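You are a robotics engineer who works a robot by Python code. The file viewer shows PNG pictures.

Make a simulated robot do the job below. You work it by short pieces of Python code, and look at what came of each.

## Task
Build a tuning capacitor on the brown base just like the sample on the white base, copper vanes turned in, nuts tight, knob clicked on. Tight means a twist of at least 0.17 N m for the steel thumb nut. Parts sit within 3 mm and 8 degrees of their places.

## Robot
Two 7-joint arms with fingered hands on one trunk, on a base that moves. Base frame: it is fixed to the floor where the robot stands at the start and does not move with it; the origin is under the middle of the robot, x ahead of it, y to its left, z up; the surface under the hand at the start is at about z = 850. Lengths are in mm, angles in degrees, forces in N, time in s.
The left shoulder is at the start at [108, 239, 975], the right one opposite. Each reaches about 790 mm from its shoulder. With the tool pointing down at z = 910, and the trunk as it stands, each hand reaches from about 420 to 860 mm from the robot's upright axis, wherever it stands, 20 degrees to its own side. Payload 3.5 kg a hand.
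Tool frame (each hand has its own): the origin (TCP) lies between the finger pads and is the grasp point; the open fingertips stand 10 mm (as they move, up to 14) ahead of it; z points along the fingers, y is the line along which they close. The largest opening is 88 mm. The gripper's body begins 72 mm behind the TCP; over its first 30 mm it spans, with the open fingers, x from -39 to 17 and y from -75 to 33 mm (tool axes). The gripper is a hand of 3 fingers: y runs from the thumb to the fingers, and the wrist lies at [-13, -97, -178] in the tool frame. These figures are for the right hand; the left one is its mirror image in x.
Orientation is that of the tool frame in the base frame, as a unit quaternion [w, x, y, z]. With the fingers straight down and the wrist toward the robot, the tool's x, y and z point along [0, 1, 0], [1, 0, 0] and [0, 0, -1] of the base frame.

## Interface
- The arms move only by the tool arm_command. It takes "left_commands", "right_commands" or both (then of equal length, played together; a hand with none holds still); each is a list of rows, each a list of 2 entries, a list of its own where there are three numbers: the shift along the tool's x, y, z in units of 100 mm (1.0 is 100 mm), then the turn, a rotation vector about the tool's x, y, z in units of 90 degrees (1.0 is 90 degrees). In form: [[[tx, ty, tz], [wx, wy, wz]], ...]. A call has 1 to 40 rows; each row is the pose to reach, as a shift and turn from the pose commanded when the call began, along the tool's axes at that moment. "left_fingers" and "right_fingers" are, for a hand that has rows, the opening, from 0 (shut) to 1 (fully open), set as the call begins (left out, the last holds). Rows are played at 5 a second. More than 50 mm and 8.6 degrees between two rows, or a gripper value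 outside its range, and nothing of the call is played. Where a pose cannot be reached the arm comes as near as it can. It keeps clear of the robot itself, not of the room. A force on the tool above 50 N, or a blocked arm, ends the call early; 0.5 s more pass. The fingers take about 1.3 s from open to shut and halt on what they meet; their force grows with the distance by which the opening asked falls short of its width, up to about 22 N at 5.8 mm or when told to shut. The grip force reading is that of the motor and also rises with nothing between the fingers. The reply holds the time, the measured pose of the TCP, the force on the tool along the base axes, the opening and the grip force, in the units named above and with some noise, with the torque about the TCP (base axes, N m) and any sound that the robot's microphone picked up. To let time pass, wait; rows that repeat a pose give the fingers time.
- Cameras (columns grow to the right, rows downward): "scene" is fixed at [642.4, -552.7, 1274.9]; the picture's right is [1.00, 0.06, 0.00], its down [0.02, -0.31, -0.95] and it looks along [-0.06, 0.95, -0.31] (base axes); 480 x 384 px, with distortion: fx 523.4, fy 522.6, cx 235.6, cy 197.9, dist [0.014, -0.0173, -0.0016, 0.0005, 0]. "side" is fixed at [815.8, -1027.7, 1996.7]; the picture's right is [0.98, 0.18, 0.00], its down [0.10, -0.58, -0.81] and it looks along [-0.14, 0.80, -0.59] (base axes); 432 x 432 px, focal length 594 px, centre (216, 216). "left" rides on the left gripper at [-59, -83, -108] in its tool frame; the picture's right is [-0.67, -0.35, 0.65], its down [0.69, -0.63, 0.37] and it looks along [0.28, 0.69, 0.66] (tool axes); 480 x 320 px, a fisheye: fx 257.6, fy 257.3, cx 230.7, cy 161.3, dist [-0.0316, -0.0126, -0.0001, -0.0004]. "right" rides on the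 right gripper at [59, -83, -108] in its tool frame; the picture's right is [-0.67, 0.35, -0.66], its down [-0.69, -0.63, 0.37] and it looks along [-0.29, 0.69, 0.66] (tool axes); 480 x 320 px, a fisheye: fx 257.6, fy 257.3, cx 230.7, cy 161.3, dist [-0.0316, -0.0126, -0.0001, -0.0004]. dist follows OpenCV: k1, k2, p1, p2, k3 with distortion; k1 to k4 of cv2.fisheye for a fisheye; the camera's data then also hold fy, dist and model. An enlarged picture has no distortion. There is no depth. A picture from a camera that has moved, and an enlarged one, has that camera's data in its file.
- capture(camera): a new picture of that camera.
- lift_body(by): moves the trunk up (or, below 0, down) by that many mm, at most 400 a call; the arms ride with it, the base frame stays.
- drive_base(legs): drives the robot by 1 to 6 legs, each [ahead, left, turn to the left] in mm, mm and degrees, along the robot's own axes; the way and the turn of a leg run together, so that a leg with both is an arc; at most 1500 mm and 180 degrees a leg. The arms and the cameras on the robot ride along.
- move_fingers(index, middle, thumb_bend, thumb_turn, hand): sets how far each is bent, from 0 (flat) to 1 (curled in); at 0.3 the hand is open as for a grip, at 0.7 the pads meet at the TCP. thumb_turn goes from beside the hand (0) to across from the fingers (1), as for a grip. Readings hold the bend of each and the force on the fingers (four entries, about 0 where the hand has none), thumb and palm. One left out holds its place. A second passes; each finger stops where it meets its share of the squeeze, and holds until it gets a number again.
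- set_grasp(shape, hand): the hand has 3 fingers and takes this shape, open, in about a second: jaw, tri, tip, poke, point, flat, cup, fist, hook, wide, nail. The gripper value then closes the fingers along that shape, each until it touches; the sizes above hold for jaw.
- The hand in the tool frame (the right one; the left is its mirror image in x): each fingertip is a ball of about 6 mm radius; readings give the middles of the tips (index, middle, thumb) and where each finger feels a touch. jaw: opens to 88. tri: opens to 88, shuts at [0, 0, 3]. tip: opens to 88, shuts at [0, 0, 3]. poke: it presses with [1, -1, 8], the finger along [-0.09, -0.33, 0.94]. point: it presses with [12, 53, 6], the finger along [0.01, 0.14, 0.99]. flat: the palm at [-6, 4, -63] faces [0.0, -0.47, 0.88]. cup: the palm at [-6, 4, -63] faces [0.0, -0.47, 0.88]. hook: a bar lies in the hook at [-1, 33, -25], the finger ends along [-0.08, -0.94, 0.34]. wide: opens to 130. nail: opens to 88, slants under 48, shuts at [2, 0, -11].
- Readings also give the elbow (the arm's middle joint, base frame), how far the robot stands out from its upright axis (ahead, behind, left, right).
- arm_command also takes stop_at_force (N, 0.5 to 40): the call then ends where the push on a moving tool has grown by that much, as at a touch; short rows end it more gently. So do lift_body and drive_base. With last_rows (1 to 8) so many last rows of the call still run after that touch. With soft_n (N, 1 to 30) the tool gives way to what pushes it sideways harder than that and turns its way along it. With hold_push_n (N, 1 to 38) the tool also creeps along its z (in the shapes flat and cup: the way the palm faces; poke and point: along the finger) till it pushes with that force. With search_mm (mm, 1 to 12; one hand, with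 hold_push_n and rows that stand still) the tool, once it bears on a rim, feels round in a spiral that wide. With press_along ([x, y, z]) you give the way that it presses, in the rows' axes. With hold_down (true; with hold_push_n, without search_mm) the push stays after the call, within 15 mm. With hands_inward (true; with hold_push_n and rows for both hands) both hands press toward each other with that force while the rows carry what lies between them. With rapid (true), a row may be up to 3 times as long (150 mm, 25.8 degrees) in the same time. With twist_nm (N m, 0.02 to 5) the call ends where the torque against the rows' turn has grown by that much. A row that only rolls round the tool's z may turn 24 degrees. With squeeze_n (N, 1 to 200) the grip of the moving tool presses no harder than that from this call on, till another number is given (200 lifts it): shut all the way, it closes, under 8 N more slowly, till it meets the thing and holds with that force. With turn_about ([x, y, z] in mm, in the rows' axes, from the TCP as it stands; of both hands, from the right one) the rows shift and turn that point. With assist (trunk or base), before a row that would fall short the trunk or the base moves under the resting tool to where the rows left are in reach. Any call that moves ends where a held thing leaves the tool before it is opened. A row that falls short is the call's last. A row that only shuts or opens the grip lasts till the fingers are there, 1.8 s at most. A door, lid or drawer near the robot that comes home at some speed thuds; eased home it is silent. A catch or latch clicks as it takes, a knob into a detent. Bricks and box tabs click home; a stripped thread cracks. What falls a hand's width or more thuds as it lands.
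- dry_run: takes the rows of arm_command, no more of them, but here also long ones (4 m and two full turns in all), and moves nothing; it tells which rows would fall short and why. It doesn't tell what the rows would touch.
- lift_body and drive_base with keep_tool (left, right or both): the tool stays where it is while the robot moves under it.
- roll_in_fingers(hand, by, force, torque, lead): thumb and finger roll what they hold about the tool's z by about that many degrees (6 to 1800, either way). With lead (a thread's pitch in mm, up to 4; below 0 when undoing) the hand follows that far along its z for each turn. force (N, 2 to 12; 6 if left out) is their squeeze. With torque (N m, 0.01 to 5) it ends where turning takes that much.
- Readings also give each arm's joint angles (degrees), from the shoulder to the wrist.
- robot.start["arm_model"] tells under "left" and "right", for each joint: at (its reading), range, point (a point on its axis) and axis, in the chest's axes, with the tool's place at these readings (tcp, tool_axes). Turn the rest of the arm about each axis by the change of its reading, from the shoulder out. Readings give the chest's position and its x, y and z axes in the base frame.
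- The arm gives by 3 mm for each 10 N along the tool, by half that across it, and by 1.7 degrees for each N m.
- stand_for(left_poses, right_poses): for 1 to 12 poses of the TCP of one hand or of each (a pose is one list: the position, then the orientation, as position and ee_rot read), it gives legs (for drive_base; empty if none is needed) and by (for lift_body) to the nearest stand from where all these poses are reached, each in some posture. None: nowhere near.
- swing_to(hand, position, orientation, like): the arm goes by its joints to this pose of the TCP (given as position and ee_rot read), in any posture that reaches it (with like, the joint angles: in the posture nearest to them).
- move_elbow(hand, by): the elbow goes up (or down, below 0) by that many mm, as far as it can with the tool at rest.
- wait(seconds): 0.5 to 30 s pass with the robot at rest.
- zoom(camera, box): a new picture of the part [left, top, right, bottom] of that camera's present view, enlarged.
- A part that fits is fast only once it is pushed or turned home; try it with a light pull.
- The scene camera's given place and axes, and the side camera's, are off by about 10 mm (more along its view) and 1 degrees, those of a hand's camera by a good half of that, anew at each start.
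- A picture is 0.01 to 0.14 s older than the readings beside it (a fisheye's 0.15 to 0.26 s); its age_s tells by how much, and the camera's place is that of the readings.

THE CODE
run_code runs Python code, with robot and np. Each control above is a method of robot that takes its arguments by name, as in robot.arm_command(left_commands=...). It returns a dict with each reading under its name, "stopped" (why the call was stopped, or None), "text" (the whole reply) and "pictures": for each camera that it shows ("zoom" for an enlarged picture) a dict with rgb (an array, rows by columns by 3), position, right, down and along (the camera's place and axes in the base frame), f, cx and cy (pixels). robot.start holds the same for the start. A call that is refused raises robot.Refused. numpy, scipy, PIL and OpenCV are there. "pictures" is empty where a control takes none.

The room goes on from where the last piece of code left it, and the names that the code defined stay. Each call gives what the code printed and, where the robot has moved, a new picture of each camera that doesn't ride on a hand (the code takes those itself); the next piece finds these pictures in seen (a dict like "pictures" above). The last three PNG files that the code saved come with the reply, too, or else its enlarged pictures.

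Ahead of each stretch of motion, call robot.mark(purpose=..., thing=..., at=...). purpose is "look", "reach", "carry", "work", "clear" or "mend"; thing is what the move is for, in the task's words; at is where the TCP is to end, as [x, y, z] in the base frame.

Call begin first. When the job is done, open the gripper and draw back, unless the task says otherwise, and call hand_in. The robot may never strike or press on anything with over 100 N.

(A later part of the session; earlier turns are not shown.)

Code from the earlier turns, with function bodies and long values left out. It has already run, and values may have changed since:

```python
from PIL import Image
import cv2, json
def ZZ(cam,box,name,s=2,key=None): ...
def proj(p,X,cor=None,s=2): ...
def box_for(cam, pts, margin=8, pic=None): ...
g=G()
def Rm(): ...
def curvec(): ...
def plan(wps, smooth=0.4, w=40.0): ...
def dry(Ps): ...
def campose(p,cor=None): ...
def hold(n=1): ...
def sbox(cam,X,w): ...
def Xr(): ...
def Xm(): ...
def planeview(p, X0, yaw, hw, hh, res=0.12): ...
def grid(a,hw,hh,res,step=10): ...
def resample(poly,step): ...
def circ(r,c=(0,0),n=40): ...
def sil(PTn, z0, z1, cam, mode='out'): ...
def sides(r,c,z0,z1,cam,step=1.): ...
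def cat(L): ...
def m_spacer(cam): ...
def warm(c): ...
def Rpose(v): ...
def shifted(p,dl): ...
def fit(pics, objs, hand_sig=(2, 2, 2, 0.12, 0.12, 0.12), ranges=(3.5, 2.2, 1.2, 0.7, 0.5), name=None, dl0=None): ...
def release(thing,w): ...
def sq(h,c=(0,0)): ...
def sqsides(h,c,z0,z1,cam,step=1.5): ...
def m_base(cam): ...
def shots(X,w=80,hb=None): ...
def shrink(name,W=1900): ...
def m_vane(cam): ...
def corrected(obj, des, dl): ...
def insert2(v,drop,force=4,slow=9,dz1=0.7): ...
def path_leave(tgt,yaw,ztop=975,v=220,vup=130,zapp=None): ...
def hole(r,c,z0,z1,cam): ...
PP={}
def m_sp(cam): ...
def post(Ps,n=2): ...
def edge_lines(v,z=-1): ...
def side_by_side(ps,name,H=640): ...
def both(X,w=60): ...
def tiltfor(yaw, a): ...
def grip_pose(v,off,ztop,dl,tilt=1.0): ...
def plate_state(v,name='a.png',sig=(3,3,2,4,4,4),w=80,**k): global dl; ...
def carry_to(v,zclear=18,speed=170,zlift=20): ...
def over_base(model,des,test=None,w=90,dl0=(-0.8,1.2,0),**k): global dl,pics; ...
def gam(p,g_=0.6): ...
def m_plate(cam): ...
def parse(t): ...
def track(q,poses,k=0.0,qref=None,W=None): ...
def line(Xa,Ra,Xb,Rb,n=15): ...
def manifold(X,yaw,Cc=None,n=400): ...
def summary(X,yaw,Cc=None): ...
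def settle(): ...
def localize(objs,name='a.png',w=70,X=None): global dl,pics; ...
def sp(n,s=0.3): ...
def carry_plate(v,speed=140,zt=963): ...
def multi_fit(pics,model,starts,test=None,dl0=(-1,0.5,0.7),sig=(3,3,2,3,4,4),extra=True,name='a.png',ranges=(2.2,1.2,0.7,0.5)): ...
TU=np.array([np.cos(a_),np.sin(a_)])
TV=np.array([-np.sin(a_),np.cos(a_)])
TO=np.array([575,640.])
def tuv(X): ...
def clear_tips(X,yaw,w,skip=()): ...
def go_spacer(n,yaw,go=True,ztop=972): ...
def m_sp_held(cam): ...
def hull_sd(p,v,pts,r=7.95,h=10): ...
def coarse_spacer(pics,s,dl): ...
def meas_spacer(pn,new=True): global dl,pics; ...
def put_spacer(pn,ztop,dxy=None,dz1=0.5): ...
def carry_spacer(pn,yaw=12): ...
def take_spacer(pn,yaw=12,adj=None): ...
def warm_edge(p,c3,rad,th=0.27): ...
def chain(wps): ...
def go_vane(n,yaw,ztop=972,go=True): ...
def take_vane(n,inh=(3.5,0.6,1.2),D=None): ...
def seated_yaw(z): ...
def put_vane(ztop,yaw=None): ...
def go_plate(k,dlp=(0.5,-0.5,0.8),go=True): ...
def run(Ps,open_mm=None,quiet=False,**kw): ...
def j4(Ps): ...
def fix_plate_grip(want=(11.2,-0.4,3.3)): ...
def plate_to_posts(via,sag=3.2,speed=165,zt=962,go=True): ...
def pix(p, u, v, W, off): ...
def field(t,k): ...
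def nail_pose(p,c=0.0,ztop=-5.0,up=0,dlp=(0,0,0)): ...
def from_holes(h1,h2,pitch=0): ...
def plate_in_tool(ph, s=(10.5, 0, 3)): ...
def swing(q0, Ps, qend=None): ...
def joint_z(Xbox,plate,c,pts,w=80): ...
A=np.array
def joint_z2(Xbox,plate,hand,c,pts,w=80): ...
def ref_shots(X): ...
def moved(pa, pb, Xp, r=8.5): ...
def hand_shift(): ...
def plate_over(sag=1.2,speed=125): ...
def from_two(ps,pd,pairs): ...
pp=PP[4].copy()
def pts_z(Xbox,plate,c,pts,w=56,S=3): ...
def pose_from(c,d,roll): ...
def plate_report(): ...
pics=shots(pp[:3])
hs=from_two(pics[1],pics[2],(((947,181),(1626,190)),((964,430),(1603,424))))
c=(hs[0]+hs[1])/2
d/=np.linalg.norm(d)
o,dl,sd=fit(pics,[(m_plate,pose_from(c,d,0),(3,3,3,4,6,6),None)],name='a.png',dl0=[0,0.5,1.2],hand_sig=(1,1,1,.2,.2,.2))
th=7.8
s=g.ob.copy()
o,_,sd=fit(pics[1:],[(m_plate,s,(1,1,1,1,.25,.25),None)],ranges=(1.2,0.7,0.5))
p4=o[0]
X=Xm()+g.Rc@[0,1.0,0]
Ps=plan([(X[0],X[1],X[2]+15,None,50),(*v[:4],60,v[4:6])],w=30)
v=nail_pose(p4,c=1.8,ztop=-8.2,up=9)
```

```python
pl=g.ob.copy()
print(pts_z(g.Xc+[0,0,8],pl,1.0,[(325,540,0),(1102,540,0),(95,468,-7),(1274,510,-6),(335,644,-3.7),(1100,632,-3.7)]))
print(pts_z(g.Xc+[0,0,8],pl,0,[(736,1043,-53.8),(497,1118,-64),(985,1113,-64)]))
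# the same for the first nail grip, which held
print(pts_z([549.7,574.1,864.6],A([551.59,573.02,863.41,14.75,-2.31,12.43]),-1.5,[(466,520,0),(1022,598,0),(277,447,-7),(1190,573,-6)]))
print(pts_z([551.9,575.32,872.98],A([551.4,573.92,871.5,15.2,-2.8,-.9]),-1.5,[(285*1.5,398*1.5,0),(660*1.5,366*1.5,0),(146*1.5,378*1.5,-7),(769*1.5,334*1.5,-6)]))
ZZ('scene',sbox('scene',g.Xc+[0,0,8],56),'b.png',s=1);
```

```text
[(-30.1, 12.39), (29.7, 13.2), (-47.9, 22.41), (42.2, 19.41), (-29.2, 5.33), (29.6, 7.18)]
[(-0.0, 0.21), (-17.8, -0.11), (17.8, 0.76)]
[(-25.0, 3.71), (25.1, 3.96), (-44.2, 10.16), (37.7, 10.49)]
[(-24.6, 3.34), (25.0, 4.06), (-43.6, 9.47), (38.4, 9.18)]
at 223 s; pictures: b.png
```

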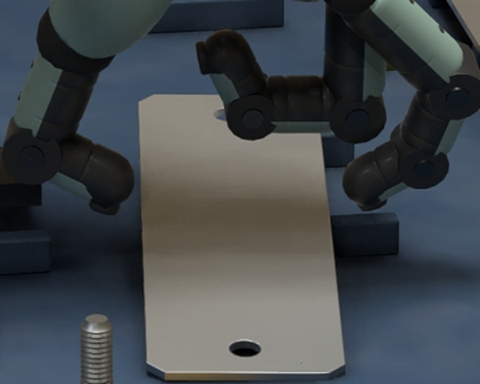

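```python
Rp=Rpose(pl);RB,R0=ref_shots(g.Xc+[0,0,-4])
JT=pl[:3]+Rp@[-47.9,-8,22.4];JI=pl[:3]+Rp@[42.2,-7,19.4]
def moved(pa,pb,Xp,r=8.5,guess=(0,0,0)):
    Am=[];bm=[]
    for a,b in zip(pa,pb):
        uv=proj(a,Xp,s=1);o,Rc=campose(a);ppm=a['f']/((Xp-o)@Rc[:,2]);h=int(r*ppm);u,v=int(uv[0]),int(uv[1]);m=int(3.5*ppm);PD=80
        gu,gv=np.round(proj(a,Xp+np.array(guess),s=1)-uv).astype(int)
        pad=lambda x:np.pad(np.sqrt(x['rgb'].astype(np.float32)),((PD,PD),(PD,PD),(0,0)),mode='edge');ga,gb=pad(a),pad(b);u+=PD;v+=PD
        yy,xx=np.mgrid[-h:h+1,-h:h+1];mk=np.repeat((np.hypot(xx,yy)<=h)[...,None],3,2).astype(np.float32)
        T=ga[v-h:v+h+1,u-h:u+h+1];I=gb[v+gv-h-m:v+gv+h+m+1,u+gu-h-m:u+gu+h+m+1]
        Rm_=cv2.matchTemplate(I,T,cv2.TM_CCOEFF_NORMED,mask=mk)[1:-1,1:-1];j,i=np.unravel_index(np.nanargmax(Rm_[1:-1,1:-1]),(Rm_.shape[0]-2,Rm_.shape[1]-2));j+=1;i+=1
        f=lambda l,c,r_:0.5*(l-r_)/(l-2*c+r_)
        du=gu+i+1-m+f(*Rm_[j,i-1:i+2]);dv=gv+j+1-m+f(*Rm_[j-1:j+2,i])
        J=np.array([proj(a,Xp+e,s=1)-uv for e in np.eye(3)]).T;Am.append(J/ppm);bm.append(np.array([du,dv])/ppm)
    return np.linalg.lstsq(np.vstack(Am),np.concatenate(bm),rcond=None)[0]
v=curvec();dd=g.Rc@[-0.8,0.2,9.7];v[:3]+=dd
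robot.mark(purpose='mend',thing='stator plate',at=list(v[:3]))
r=run(post(plan([(*v[:4],20)],smooth=0.2),1),stop_at_force=2.5)
pb=[ZZ('scene',RB[0],None),ZZ('side',RB[1],None)];print(moved(R0,pb,JT,6,dd)@Rp,moved(R0,pb,JI,5.5,dd)@Rp)
g.box=g.Xc+[0,0,8];ZZ('scene',sbox('scene',g.box,56),'b.png',s=3);
```

```text
t 224.1 X [611.0, 440.3, 857.4] yaw 4.76 tilt [7.49 1.37] F [0.0, -0.4, 0.6] w 48.7 gf 0.1 stop None
   tips [[0.5, 30.0, -10.5], [8.8, -2.5, -38.3], [0.7, -30.5, -11.0]] ff [0.1, 0.1, 0.0, 0.0, 0.0, 0.1] q [-24.  20.  17. 117.  23. -90.  69.] el v,z 514 1028 {"left joints allow a turn about the tool's z of": [300.0, -150.0]}
   cmd [610.95 440.92 857.22] reading-cmd [ 0.05 -0.62  0.18]
[ -0.17  -0.79 -10.48] [ -0.11  -1.64 -10.06]
at 224 s; pictures: scene, side, b.png
```

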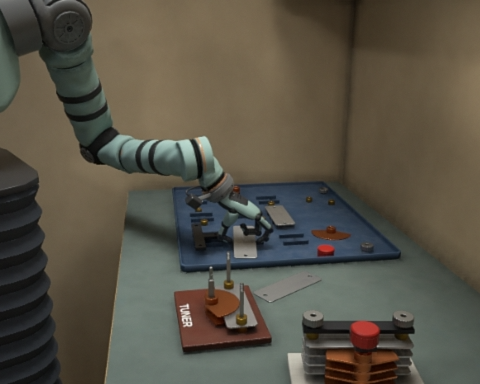

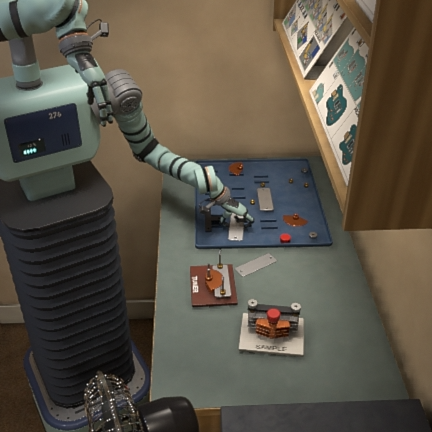

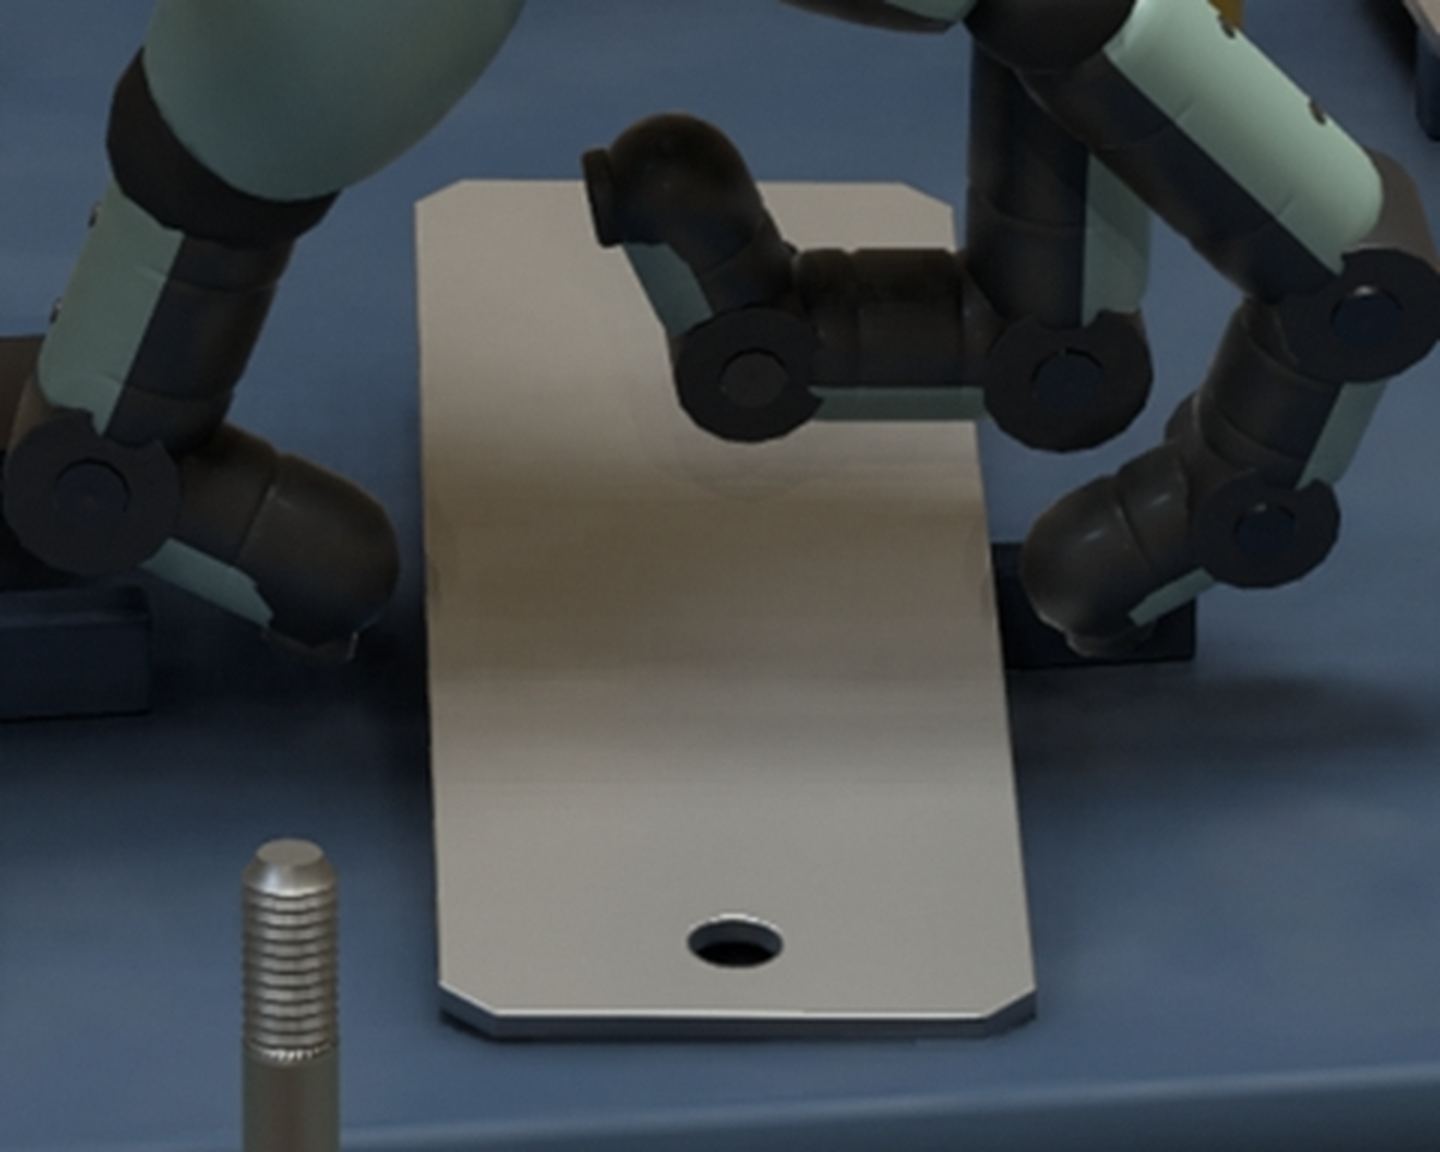

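```python
robot.mark(purpose='mend',thing='stator plate',at=list(Xm()))
run(hold(5),open_mm=24,squeeze_n=5.5)
def plate_fixed(s,sig=(3,3,3,3,4,4),name='a.png',w=80,hand=True):
    global pics
    pics=shots(s[:3],w=w);o,_,sd=fit(pics[1:],[(m_plate,s,sig,None)],name=name);shrink(name)
    print('plate',o[0],g.fitinfo,'in tool (readings)',(o[0][:3]-Xr())@g.Rc,'axes',(g.Rc.T@Rpose(o[0]))[:,1:].T.round(3).tolist());return o[0]
g.ob=plate_fixed(pl)
ZZ('scene',sbox('scene',g.box,56),'b.png',s=3);
```

```text
t 225.3 X [609.5, 439.6, 859.3] yaw 4.76 tilt [7.49 1.37] F [0.7, -0.3, 2.7] w 38.5 gf 5.0 stop None
   tips [[-1.5, 23.8, -10.9], [6.9, -3.1, -45.2], [-1.7, -25.2, -11.0]] ff [4.6, 0.0, 0.0, 0.1, 5.7, 0.0] q [-24.  20.  17. 118.  23. -90.  69.] el v,z 517 1030 {'left_mean force': [0.31, -0.31, 2.3], 'left_touch': [[1.0, 21.1, -7.4], None, [-1.6, -22.7, -6.0]], 'right_mean force': [0.12, 0.03, -0.1], "left joints allow a turn about the tool's z of": [300.0, -150.0]}
   cmd [610.95 440.92 857.22] reading-cmd [-1.45 -1.32  2.08]
plate [609.   442.08 865.58   4.56   6.55   4.18] [('scene', 0, 98, 112), ('side', 0, 89, 103)] in tool (readings) [ 3.33 -0.4  -5.89] axes [[1.0, 0.006, 0.014], [0.014, 0.045, -0.999]]
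at 225 s; pictures: scene, side, a.png, b.png
```

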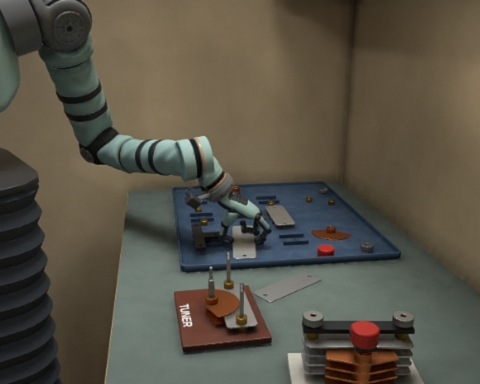

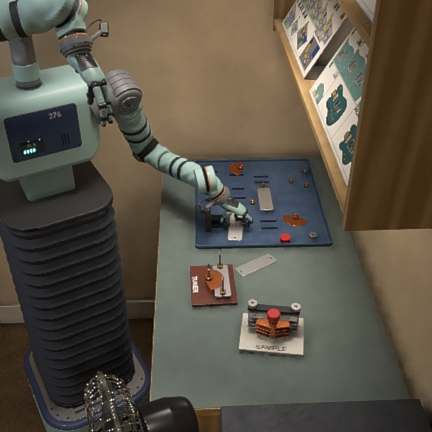

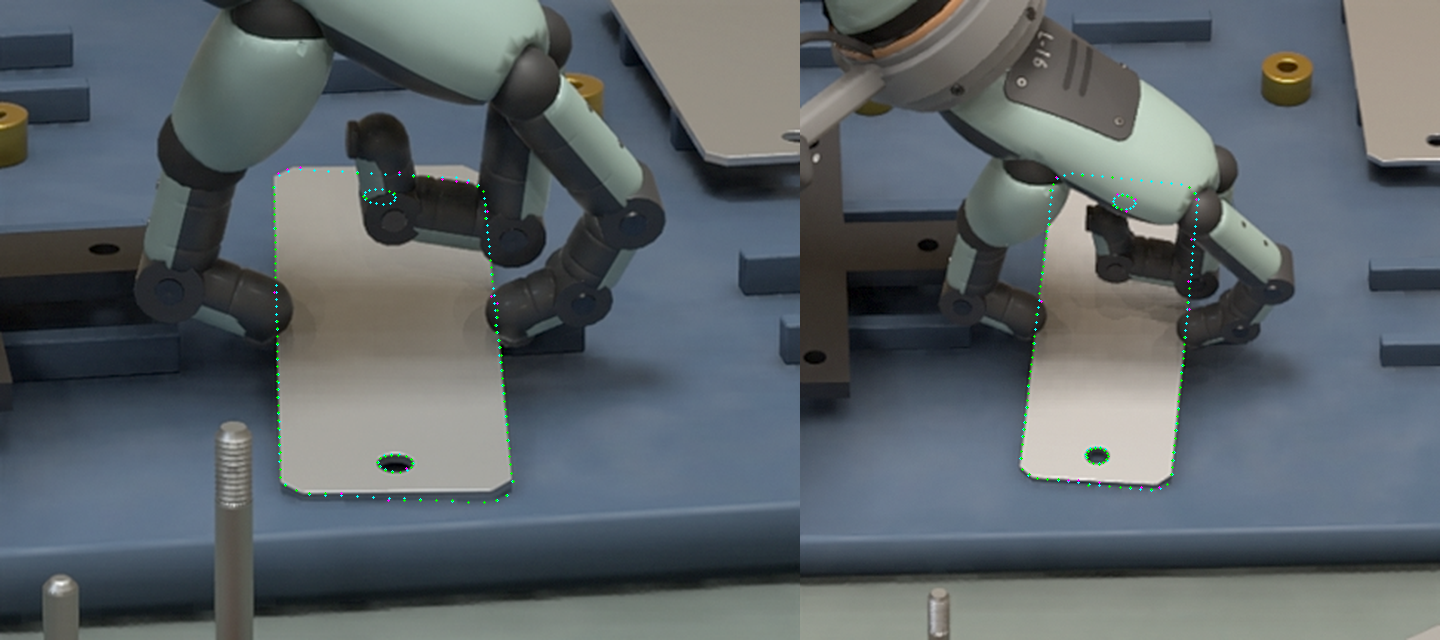

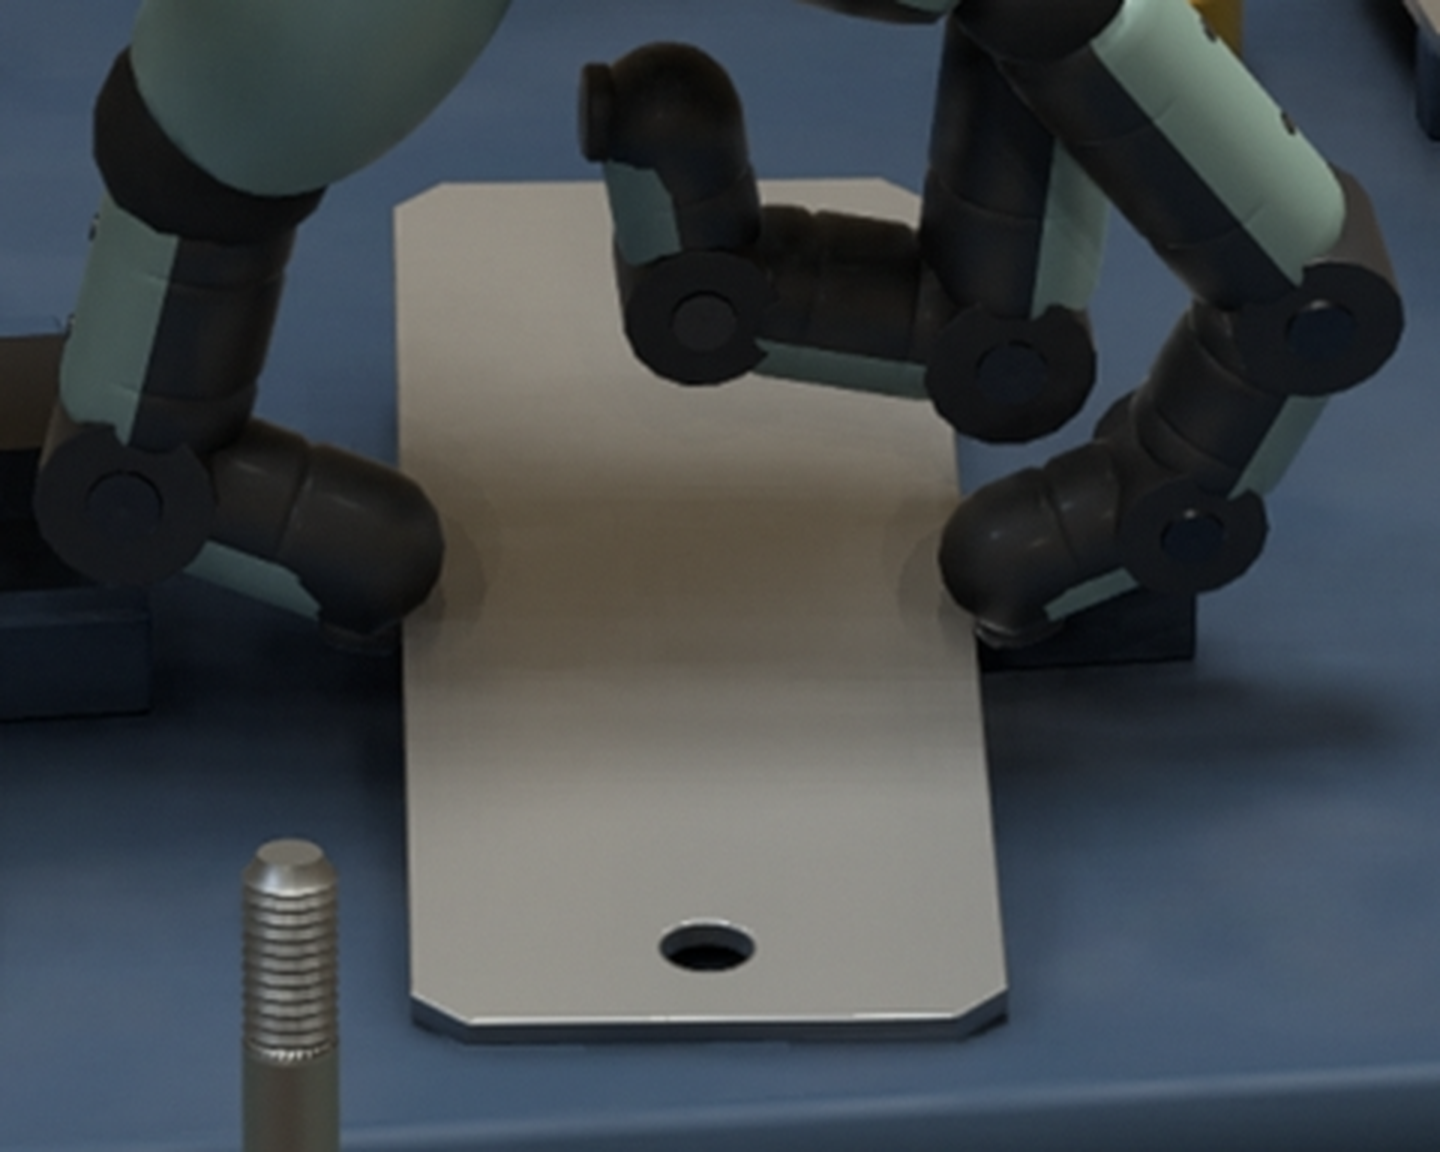

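```python
ob=pl.copy();ob[0]-=1.8;ob[5]=1.0
dl=np.zeros(6);dl[2]=1.0
d=np.array([ob[0],ob[1],878.5,ob[3]+2,0,0]);v=corrected(ob,d,dl);print(v)
robot.mark(purpose='carry',thing='stator plate',at=list(v[:3]))
run(post(plan([(*v[:4],20,v[4:6])],w=10),2))
bright=lambda c:(c.sum(-1)>300)&(c[...,0]>=c[...,2]-4)
def plate_held(s,sig=(3,3,3,3,4,4),name='a.png',w=80,dl0=None):
    global pics,dl
    pics=shots(s[:3],w=w);o,dl,sd=fit(pics,[(m_plate,s,sig,bright)],name=name,dl0=Xr()-g.Xc+[-1,0,2.5] if dl0 is None else dl0,hand_sig=(2,2,2,.2,.2,.2));shrink(name)
    Rt=g.Rc.T@Rpose(o[0]);print('plate',o[0],dl[:3],g.fitinfo,'\n   in tool',(o[0][:3]-g.Xc-dl[:3])@g.Rc,'yaw,pitch,roll',np.degrees([Rt[1,1],Rt[2,1],Rt[2,0]]));return o[0]
g.ob=plate_held(d)
```

```text
[611.18 439.94 869.69   6.73  -0.01   0.65]
t 226.8 X [611.5, 440.6, 864.7] yaw 6.34 tilt [2.22 0.93] F [0.0, 0.7, 0.3] w 25.3 gf 5.8 stop stopped in row 6 (left hand): the held thing left the tool; the commanded pose is now the measured one
   tips [[-1.8, 17.3, -10.2], [7.3, -2.6, -40.8], [-0.2, -20.2, -12.3]] ff [0.0, 0.0, 0.1, 0.0, 0.1, 0.0] q [-26.  19.  20. 119.  26. -87.  70.] el v,z 522 1030 {"left joints allow a turn about the tool's z of": [300.0, -160.0], 'stopped in row 6 (left hand)': 'the held thing left the tool; the commanded pose is now the measured one'}
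   cmd [611.5 440.6 864.7] reading-cmd [ 0.32  0.66 -4.99]
plate [610.75 441.91 878.15   7.02   1.87   2.44] [0.03 0.17 0.03] [('left', 0, 8, 8), ('scene', 0, 1, 1), ('side', 0, 6, 6)] 
   in tool [  1.76  -0.81 -13.35] yaw,pitch,roll [-0.67  0.16  1.53]
at 227 s; pictures: scene, side, a.png
```

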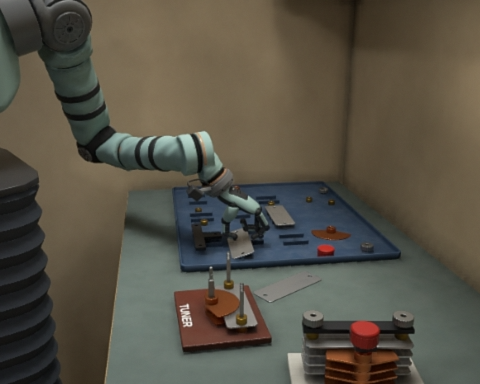

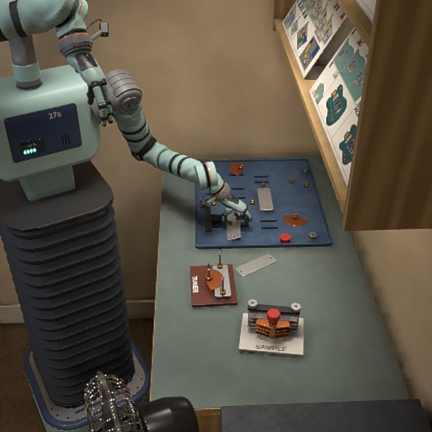

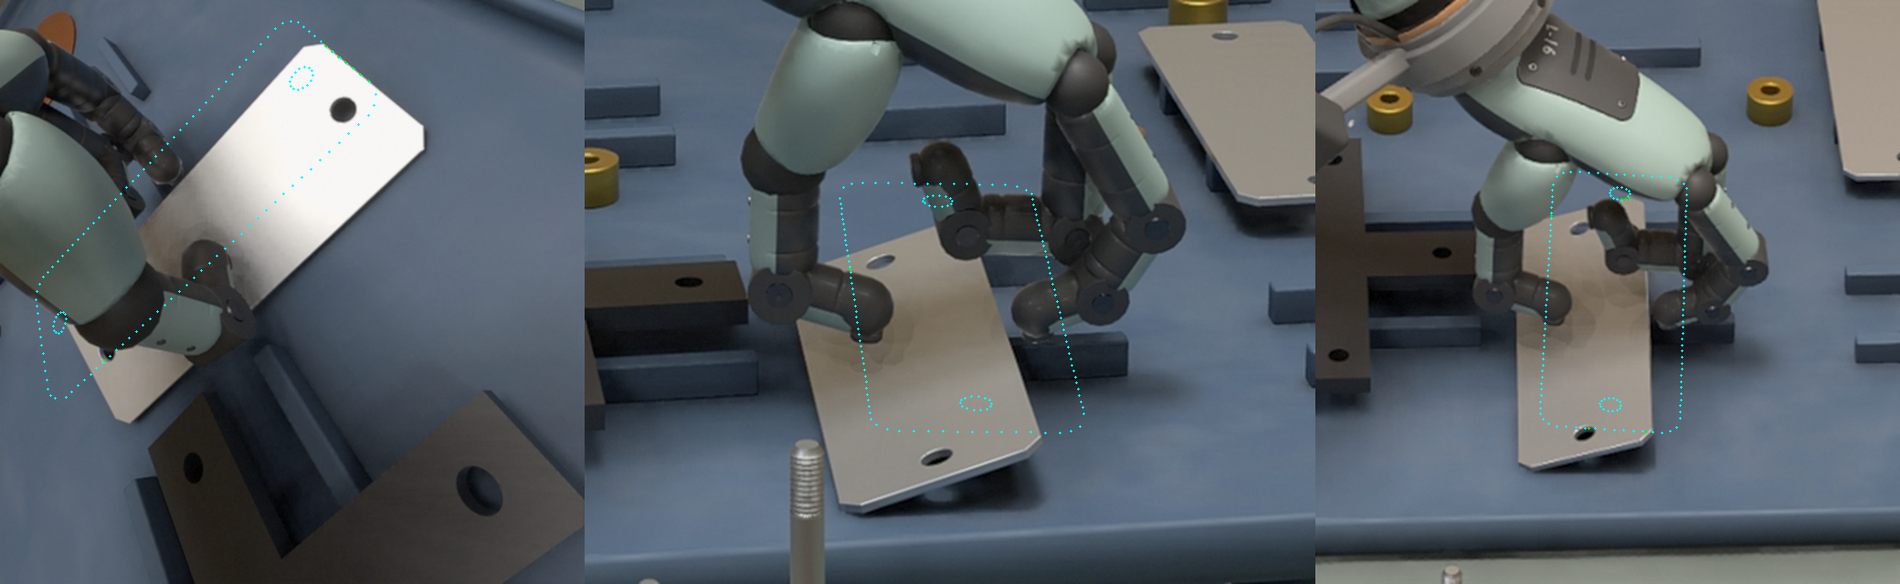

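```python
g.Xc=Xr();g.Rc=Rm()
hs=from_two(pics[1],pics[2],(((881,261),(1579,229)),((936,457),(1585,433))))
c=(hs[0]+hs[1])/2;d=hs[0]-hs[1];print(np.linalg.norm(d));d/=np.linalg.norm(d)
o,_,sd=fit(pics[1:],[(m_plate,pose_from(c,d,-13),(3,3,3,4,6,6),bright)],name='a.png');shrink('a.png');print(o[0],tuv(o[0]),g.fitinfo);g.ob=o[0]
plate_report()
for s in (-53.8,53.8): w=g.ob[:3]+Rpose(g.ob)@[0,s,0];print('hole',tuv(w),w)
pa=ZZ('side',box_for('side',[[500,330,865],[800,380,865],[780,560,865],[480,520,865]],4,pic=dict(robot.start['pictures']['side'])),None)
a=planeview(pa,np.array([*(TO+20*TU-210*TV),864.85]),11.8,110,150,res=0.25);Image.fromarray(grid(a,110,150,0.25,step=20)).save('b.png')
```

```text
105.24241867457742
[600.17 440.41 865.54   9.43   2.96 -17.35] [ -16.18 -200.52] [('scene', 0, 72, 76), ('side', 0, 77, 85)]
centre in tool [  0.9  -11.51  -0.36] 
axes in tool [[ 0.06  0.95 -0.31]
 [ 1.   -0.05  0.04]
 [ 0.02 -0.31 -0.95]]
-22 -0.2 [ -0.2  -32.07   7.45] along 0.323342800456942
22 -5.2 [-5.2  10.07 -6.56] along -7.505898979782835
22 8.9 [ 8.9  9.3 -6. ] along 6.6259925039729355
-22 62 [ -33.98 -137.72] 857.1
-22 -62 [ -39.07 -261.62] 856.9
22 62 [   7.93 -139.46] 870.4
22 -62 [   2.83 -263.36] 870.2
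-22 0 [ -36.52 -199.67] 857.0
22 0 [   5.38 -201.41] 870.3
hole [ -18.39 -254.27] [609.   387.34 865.47]
hole [ -13.97 -146.76] [591.34 493.48 865.61]
at 227 s; pictures: a.png, b.png
```

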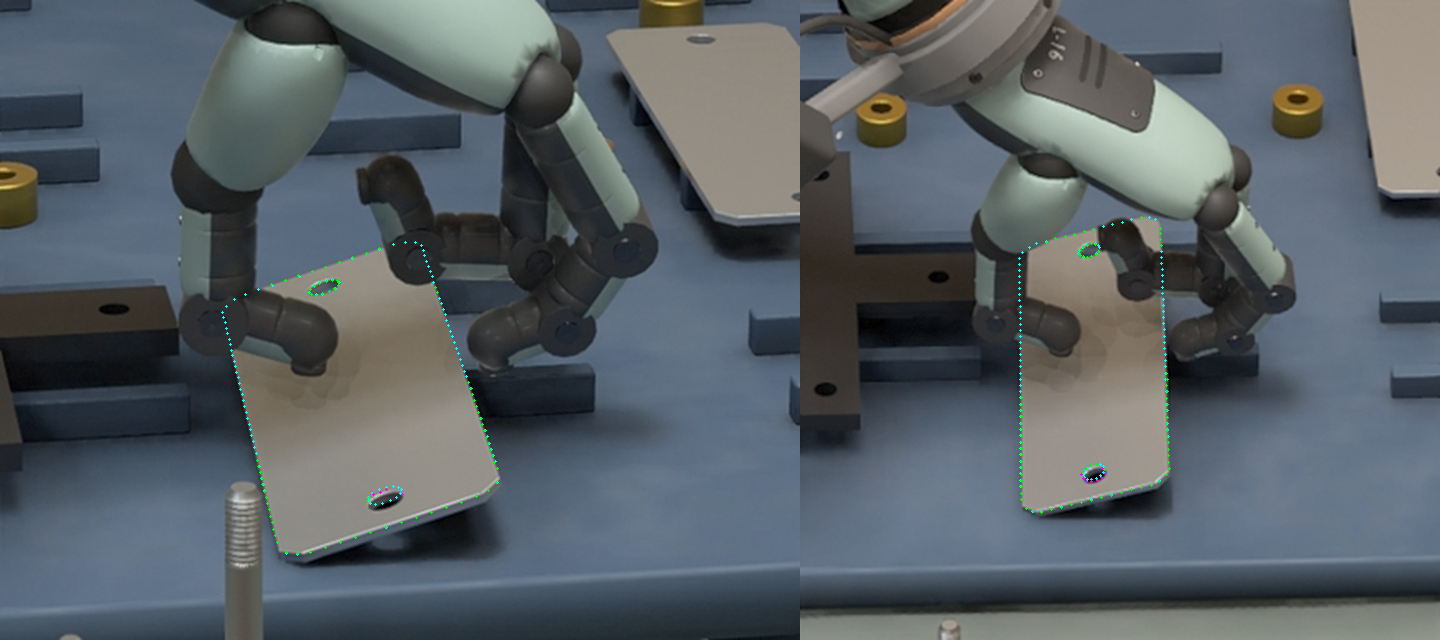

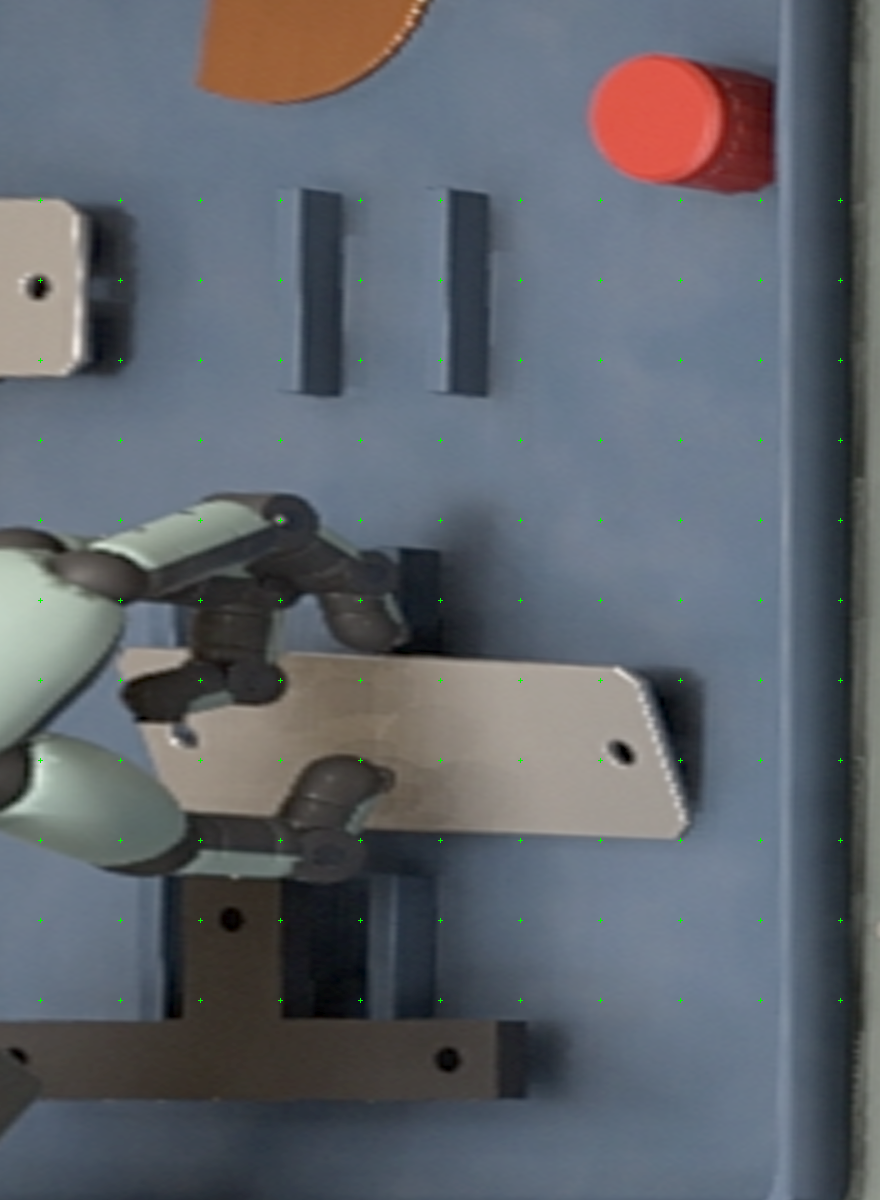

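```python
PP[4]=g.ob.copy()
p3=PP[3].copy();p3[4:6]=0
v=grip_pose(p3,(-11.0,-0.4),2.0,np.array([-0.3,0,0.5]),1.0);X=Xm()
Ps=plan([(X[0],X[1],X[2]+18,None,70),(v[0],v[1],893,v[3],160,v[4:6])]);print(dry(Ps),j4(Ps).max())
robot.mark(purpose='reach',thing='stator plate',at=list(v[:3]))
run(Ps,quiet=True)
g.r=robot.set_grasp(shape='jaw',hand='left')
run(post(plan([(v[0],v[1],891,None,6),(v[0],v[1],v[2]+1.5,None,45)]),3),open_mm=52)
dl=np.zeros(6);dl[:3]=Xr()-g.Xc+[0,0,1.5]
g.ob=plate_state(p3,sig=(1,1,.05,.5,.05,.05))
g.box=g.Xc+[0,0,8];ZZ('scene',sbox('scene',g.box,56),'b.png',s=3);
```

```text
every row is in reach
left fingertips at the last pose, as now bent (base frame): [[697.0, 616.0, 906.0], [675.0, 620.0, 935.0], [661.0, 609.0, 906.0]] 120.0
t 232.9 X [680.1, 613.3, 869.9] yaw 11.61 tilt [ 0.26 -0.95] F [-0.6, 0.6, -0.8] w 52.6 gf 0.1 stop None
   tips [[-5.9, 31.2, 2.7], [9.5, 31.2, 3.4], [-0.1, -31.4, 2.7]] ff [0.1, 0.1, 0.0, 0.0, 0.0, 0.0] q [-34.  32.  36.  99.  42. -63.  52.] el v,z 584 1084 {'left_mean force': [0.24, 0.05, 0.25], 'right_mean force': [-0.02, 0.33, -0.09], "left joints allow a turn about the tool's z of": [260.0, -150.0]}
   cmd [681.21 614.15 869.85] reading-cmd [-1.11 -0.85  0.05]
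plate [682.73 602.9  866.82  11.85   0.04  -0.  ] hand [-0.53 -1.33  2.44] [('left', 0, 89, 104), ('scene', 0, 120, 132), ('side', 0, 130, 136)]
   in tool [-10.13  -0.13   5.47]
at 233 s; pictures: scene, side, a.png, b.png
```

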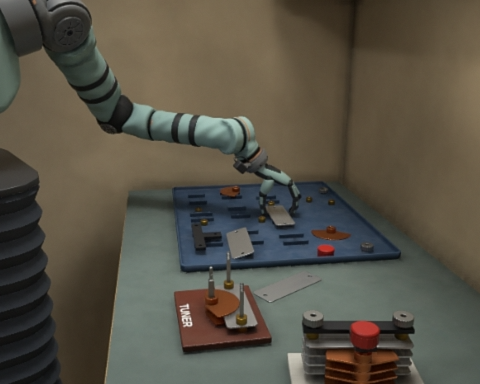

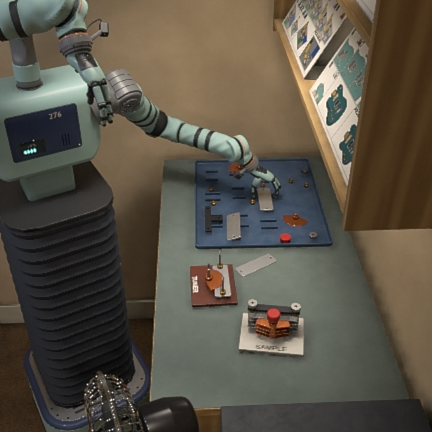

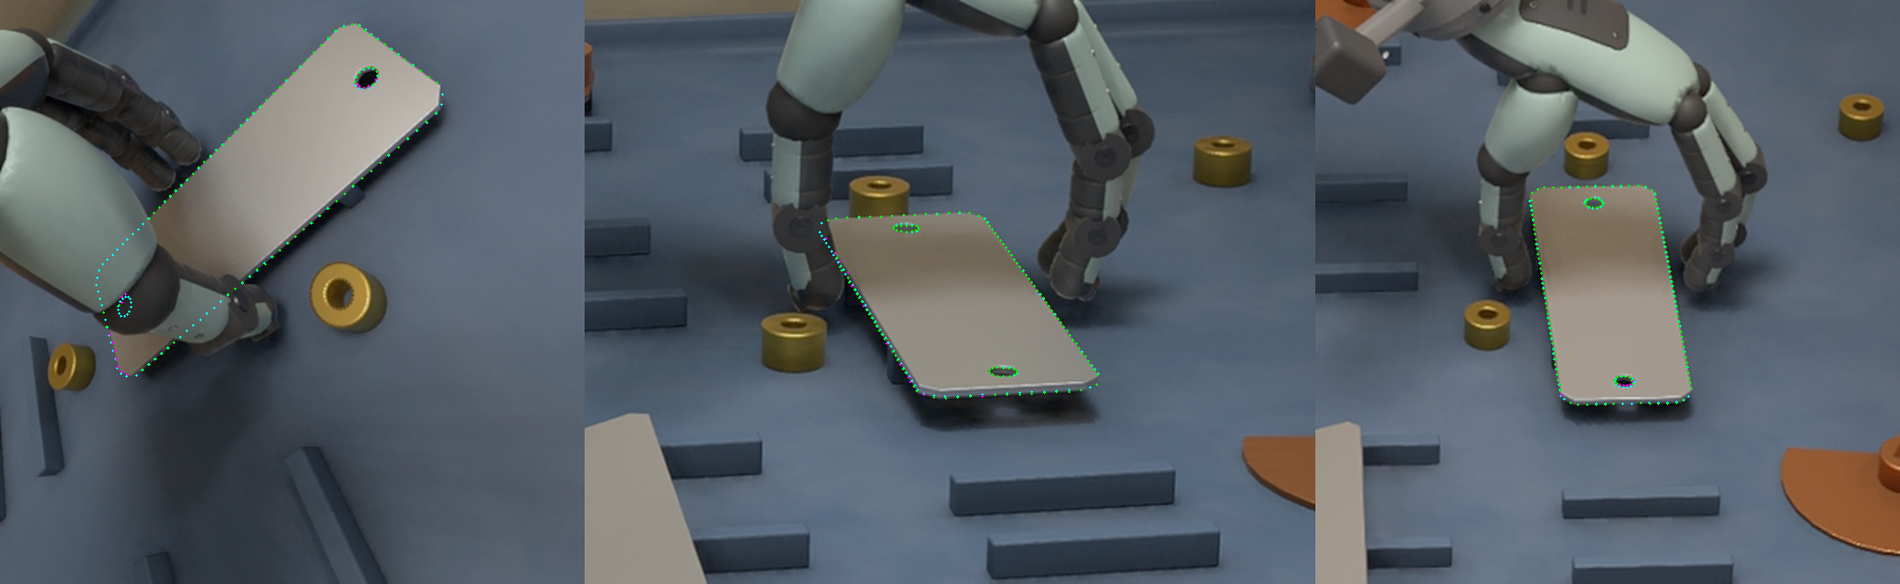

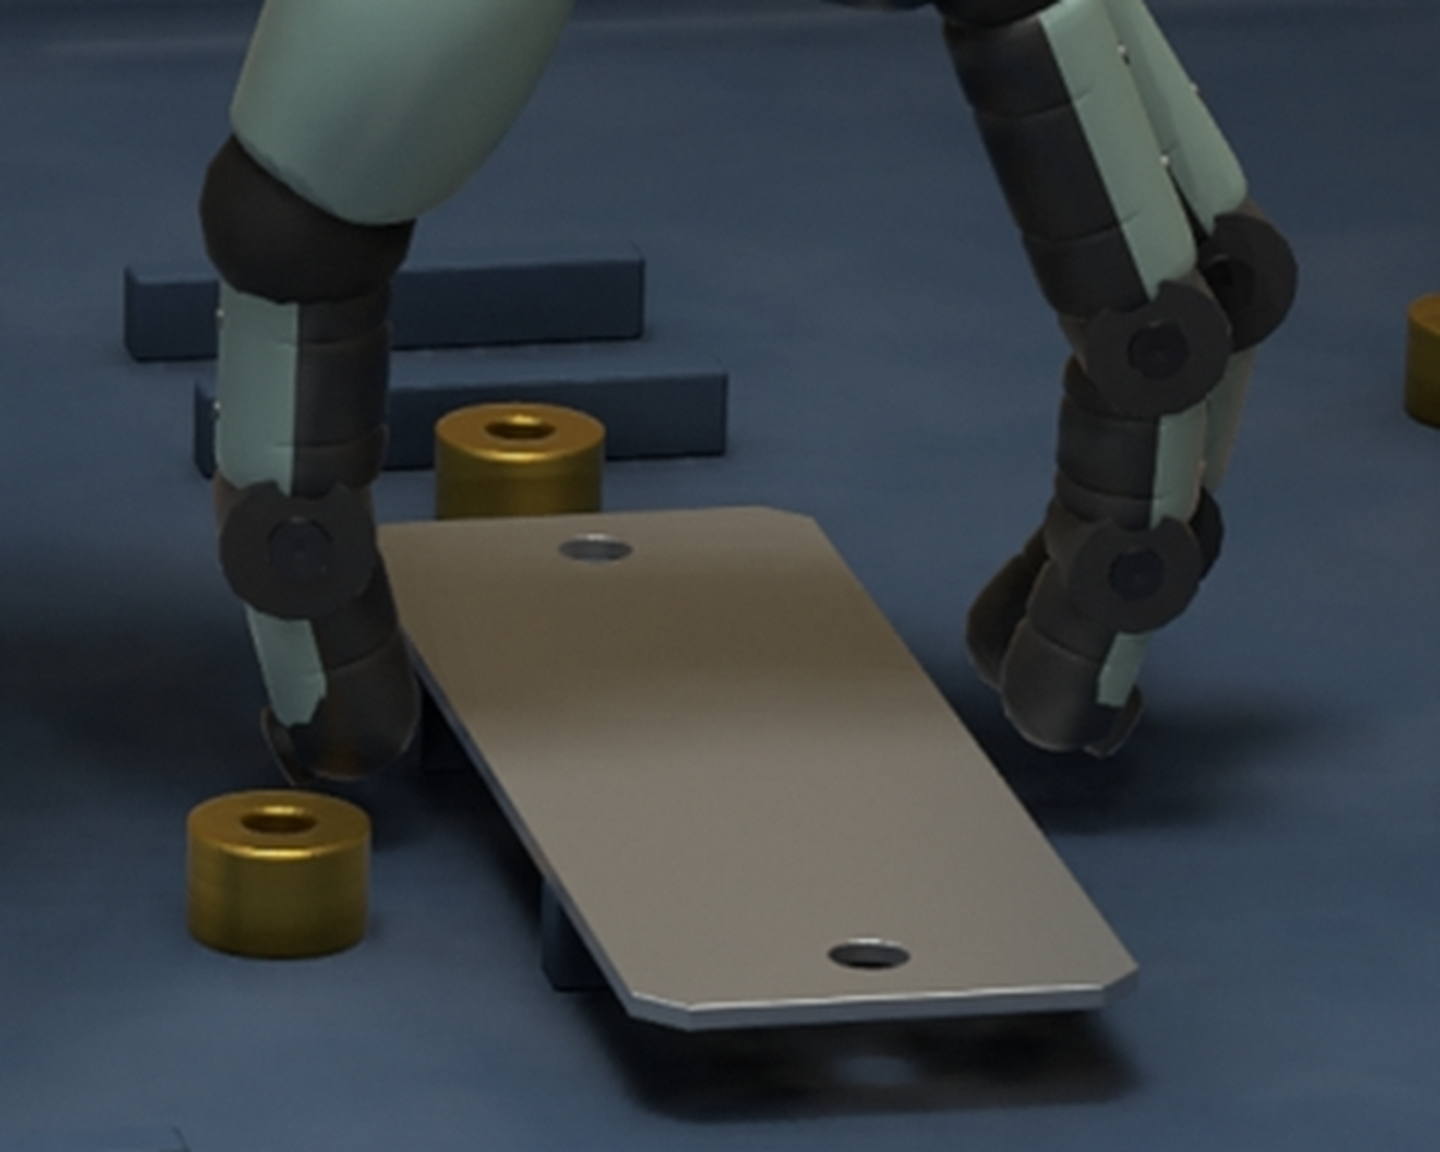

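```python
pl=g.ob.copy()
print(pts_z(g.box,pl,-10.3,[(299,545,-7),(1158,349,-12),(1137,572,-11.5),(352,712,-0.2),(1064,690,-5)]))
print(pts_z(g.box,pl,0,[(596,547,53.8),(869,953,-53.8),(691,1006,-64),(1102,988,-64)]))
ZZ('side',sbox('side',g.box,40),'b.png',s=2);
```

```text
[(-38.2, 19.19), (37.4, 35.33), (36.4, 14.49), (-31.8, 0.91), (31.9, 1.4)]
[(-0.0, 0.07), (-0.1, 0.07), (-17.8, 0.08), (17.5, -0.25)]
at 233 s; pictures: b.png
```

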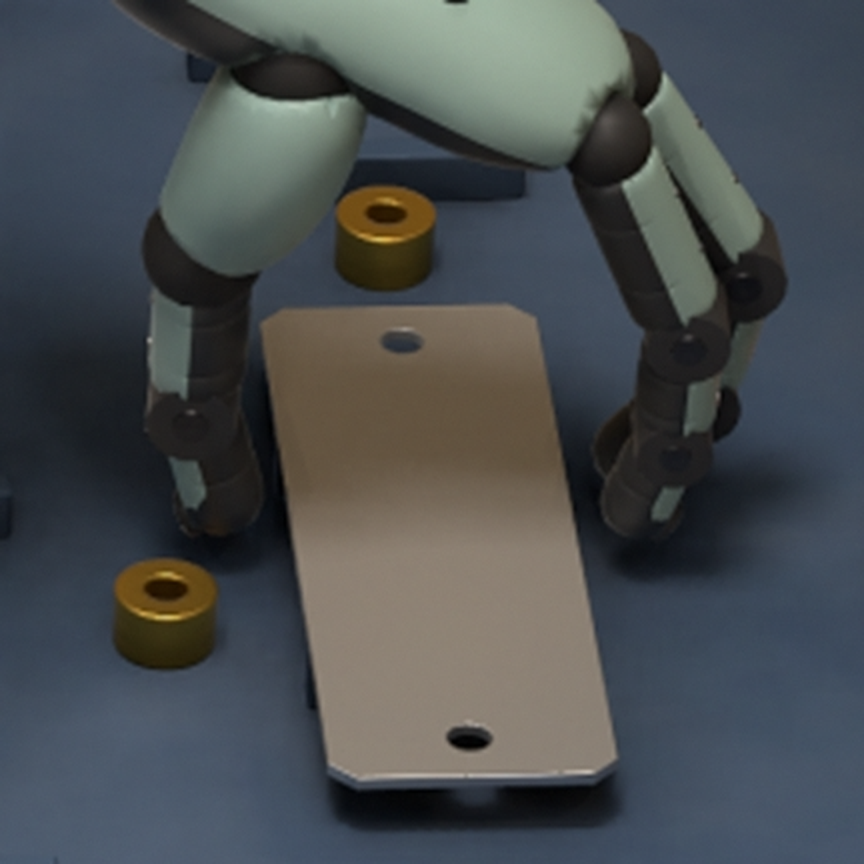

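```python
Rp=Rpose(pl);RB,R0=ref_shots(g.Xc)
JT=pl[:3]+Rp@[-38.2,3.3,19.2];JI=pl[:3]+Rp@[37.4,-1.7,35.3];g.X0=Xm()
def hand_shift():
    pb=[ZZ('scene',RB[0],None),ZZ('side',RB[1],None)];d=g.Xc-g.X0;a,b=moved(R0,pb,JT,7,d)@Rp,moved(R0,pb,JI,6.5,d)@Rp;print('thumb',a,'index',b);return a,b
v=curvec();v[2]-=3.45;v[:3]+=Rp[:,1]*0.5
robot.mark(purpose='reach',thing='stator plate',at=list(v[:3]))
run(np.repeat([v],3,0));hand_shift()
ZZ('scene',sbox('scene',g.box,56),'b.png',s=3);
```

```text
t 233.6 X [680.9, 613.9, 867.0] yaw 11.61 tilt [ 0.26 -0.95] F [0.2, 0.8, 0.2] w 52.6 gf 0.1 stop None
   tips [[-5.9, 31.2, 2.7], [9.5, 31.2, 3.4], [-0.1, -31.4, 2.7]] ff [0.1, 0.1, 0.0, 0.0, 0.0, 0.0] q [-34.  32.  36.  98.  42. -62.  52.] el v,z 584 1083 {'left_mean force': [-0.44, -0.24, -0.36], 'right_mean force': [-0.18, -0.08, 0.39], "left joints allow a turn about the tool's z of": [30.0, -150.0]}
   cmd [681.11 614.64 866.4 ] reading-cmd [-0.21 -0.74  0.6 ]
thumb [ 0.31  1.2  -3.95] index [ 0.33  1.26 -4.  ]
at 234 s; pictures: scene, side, b.png
```

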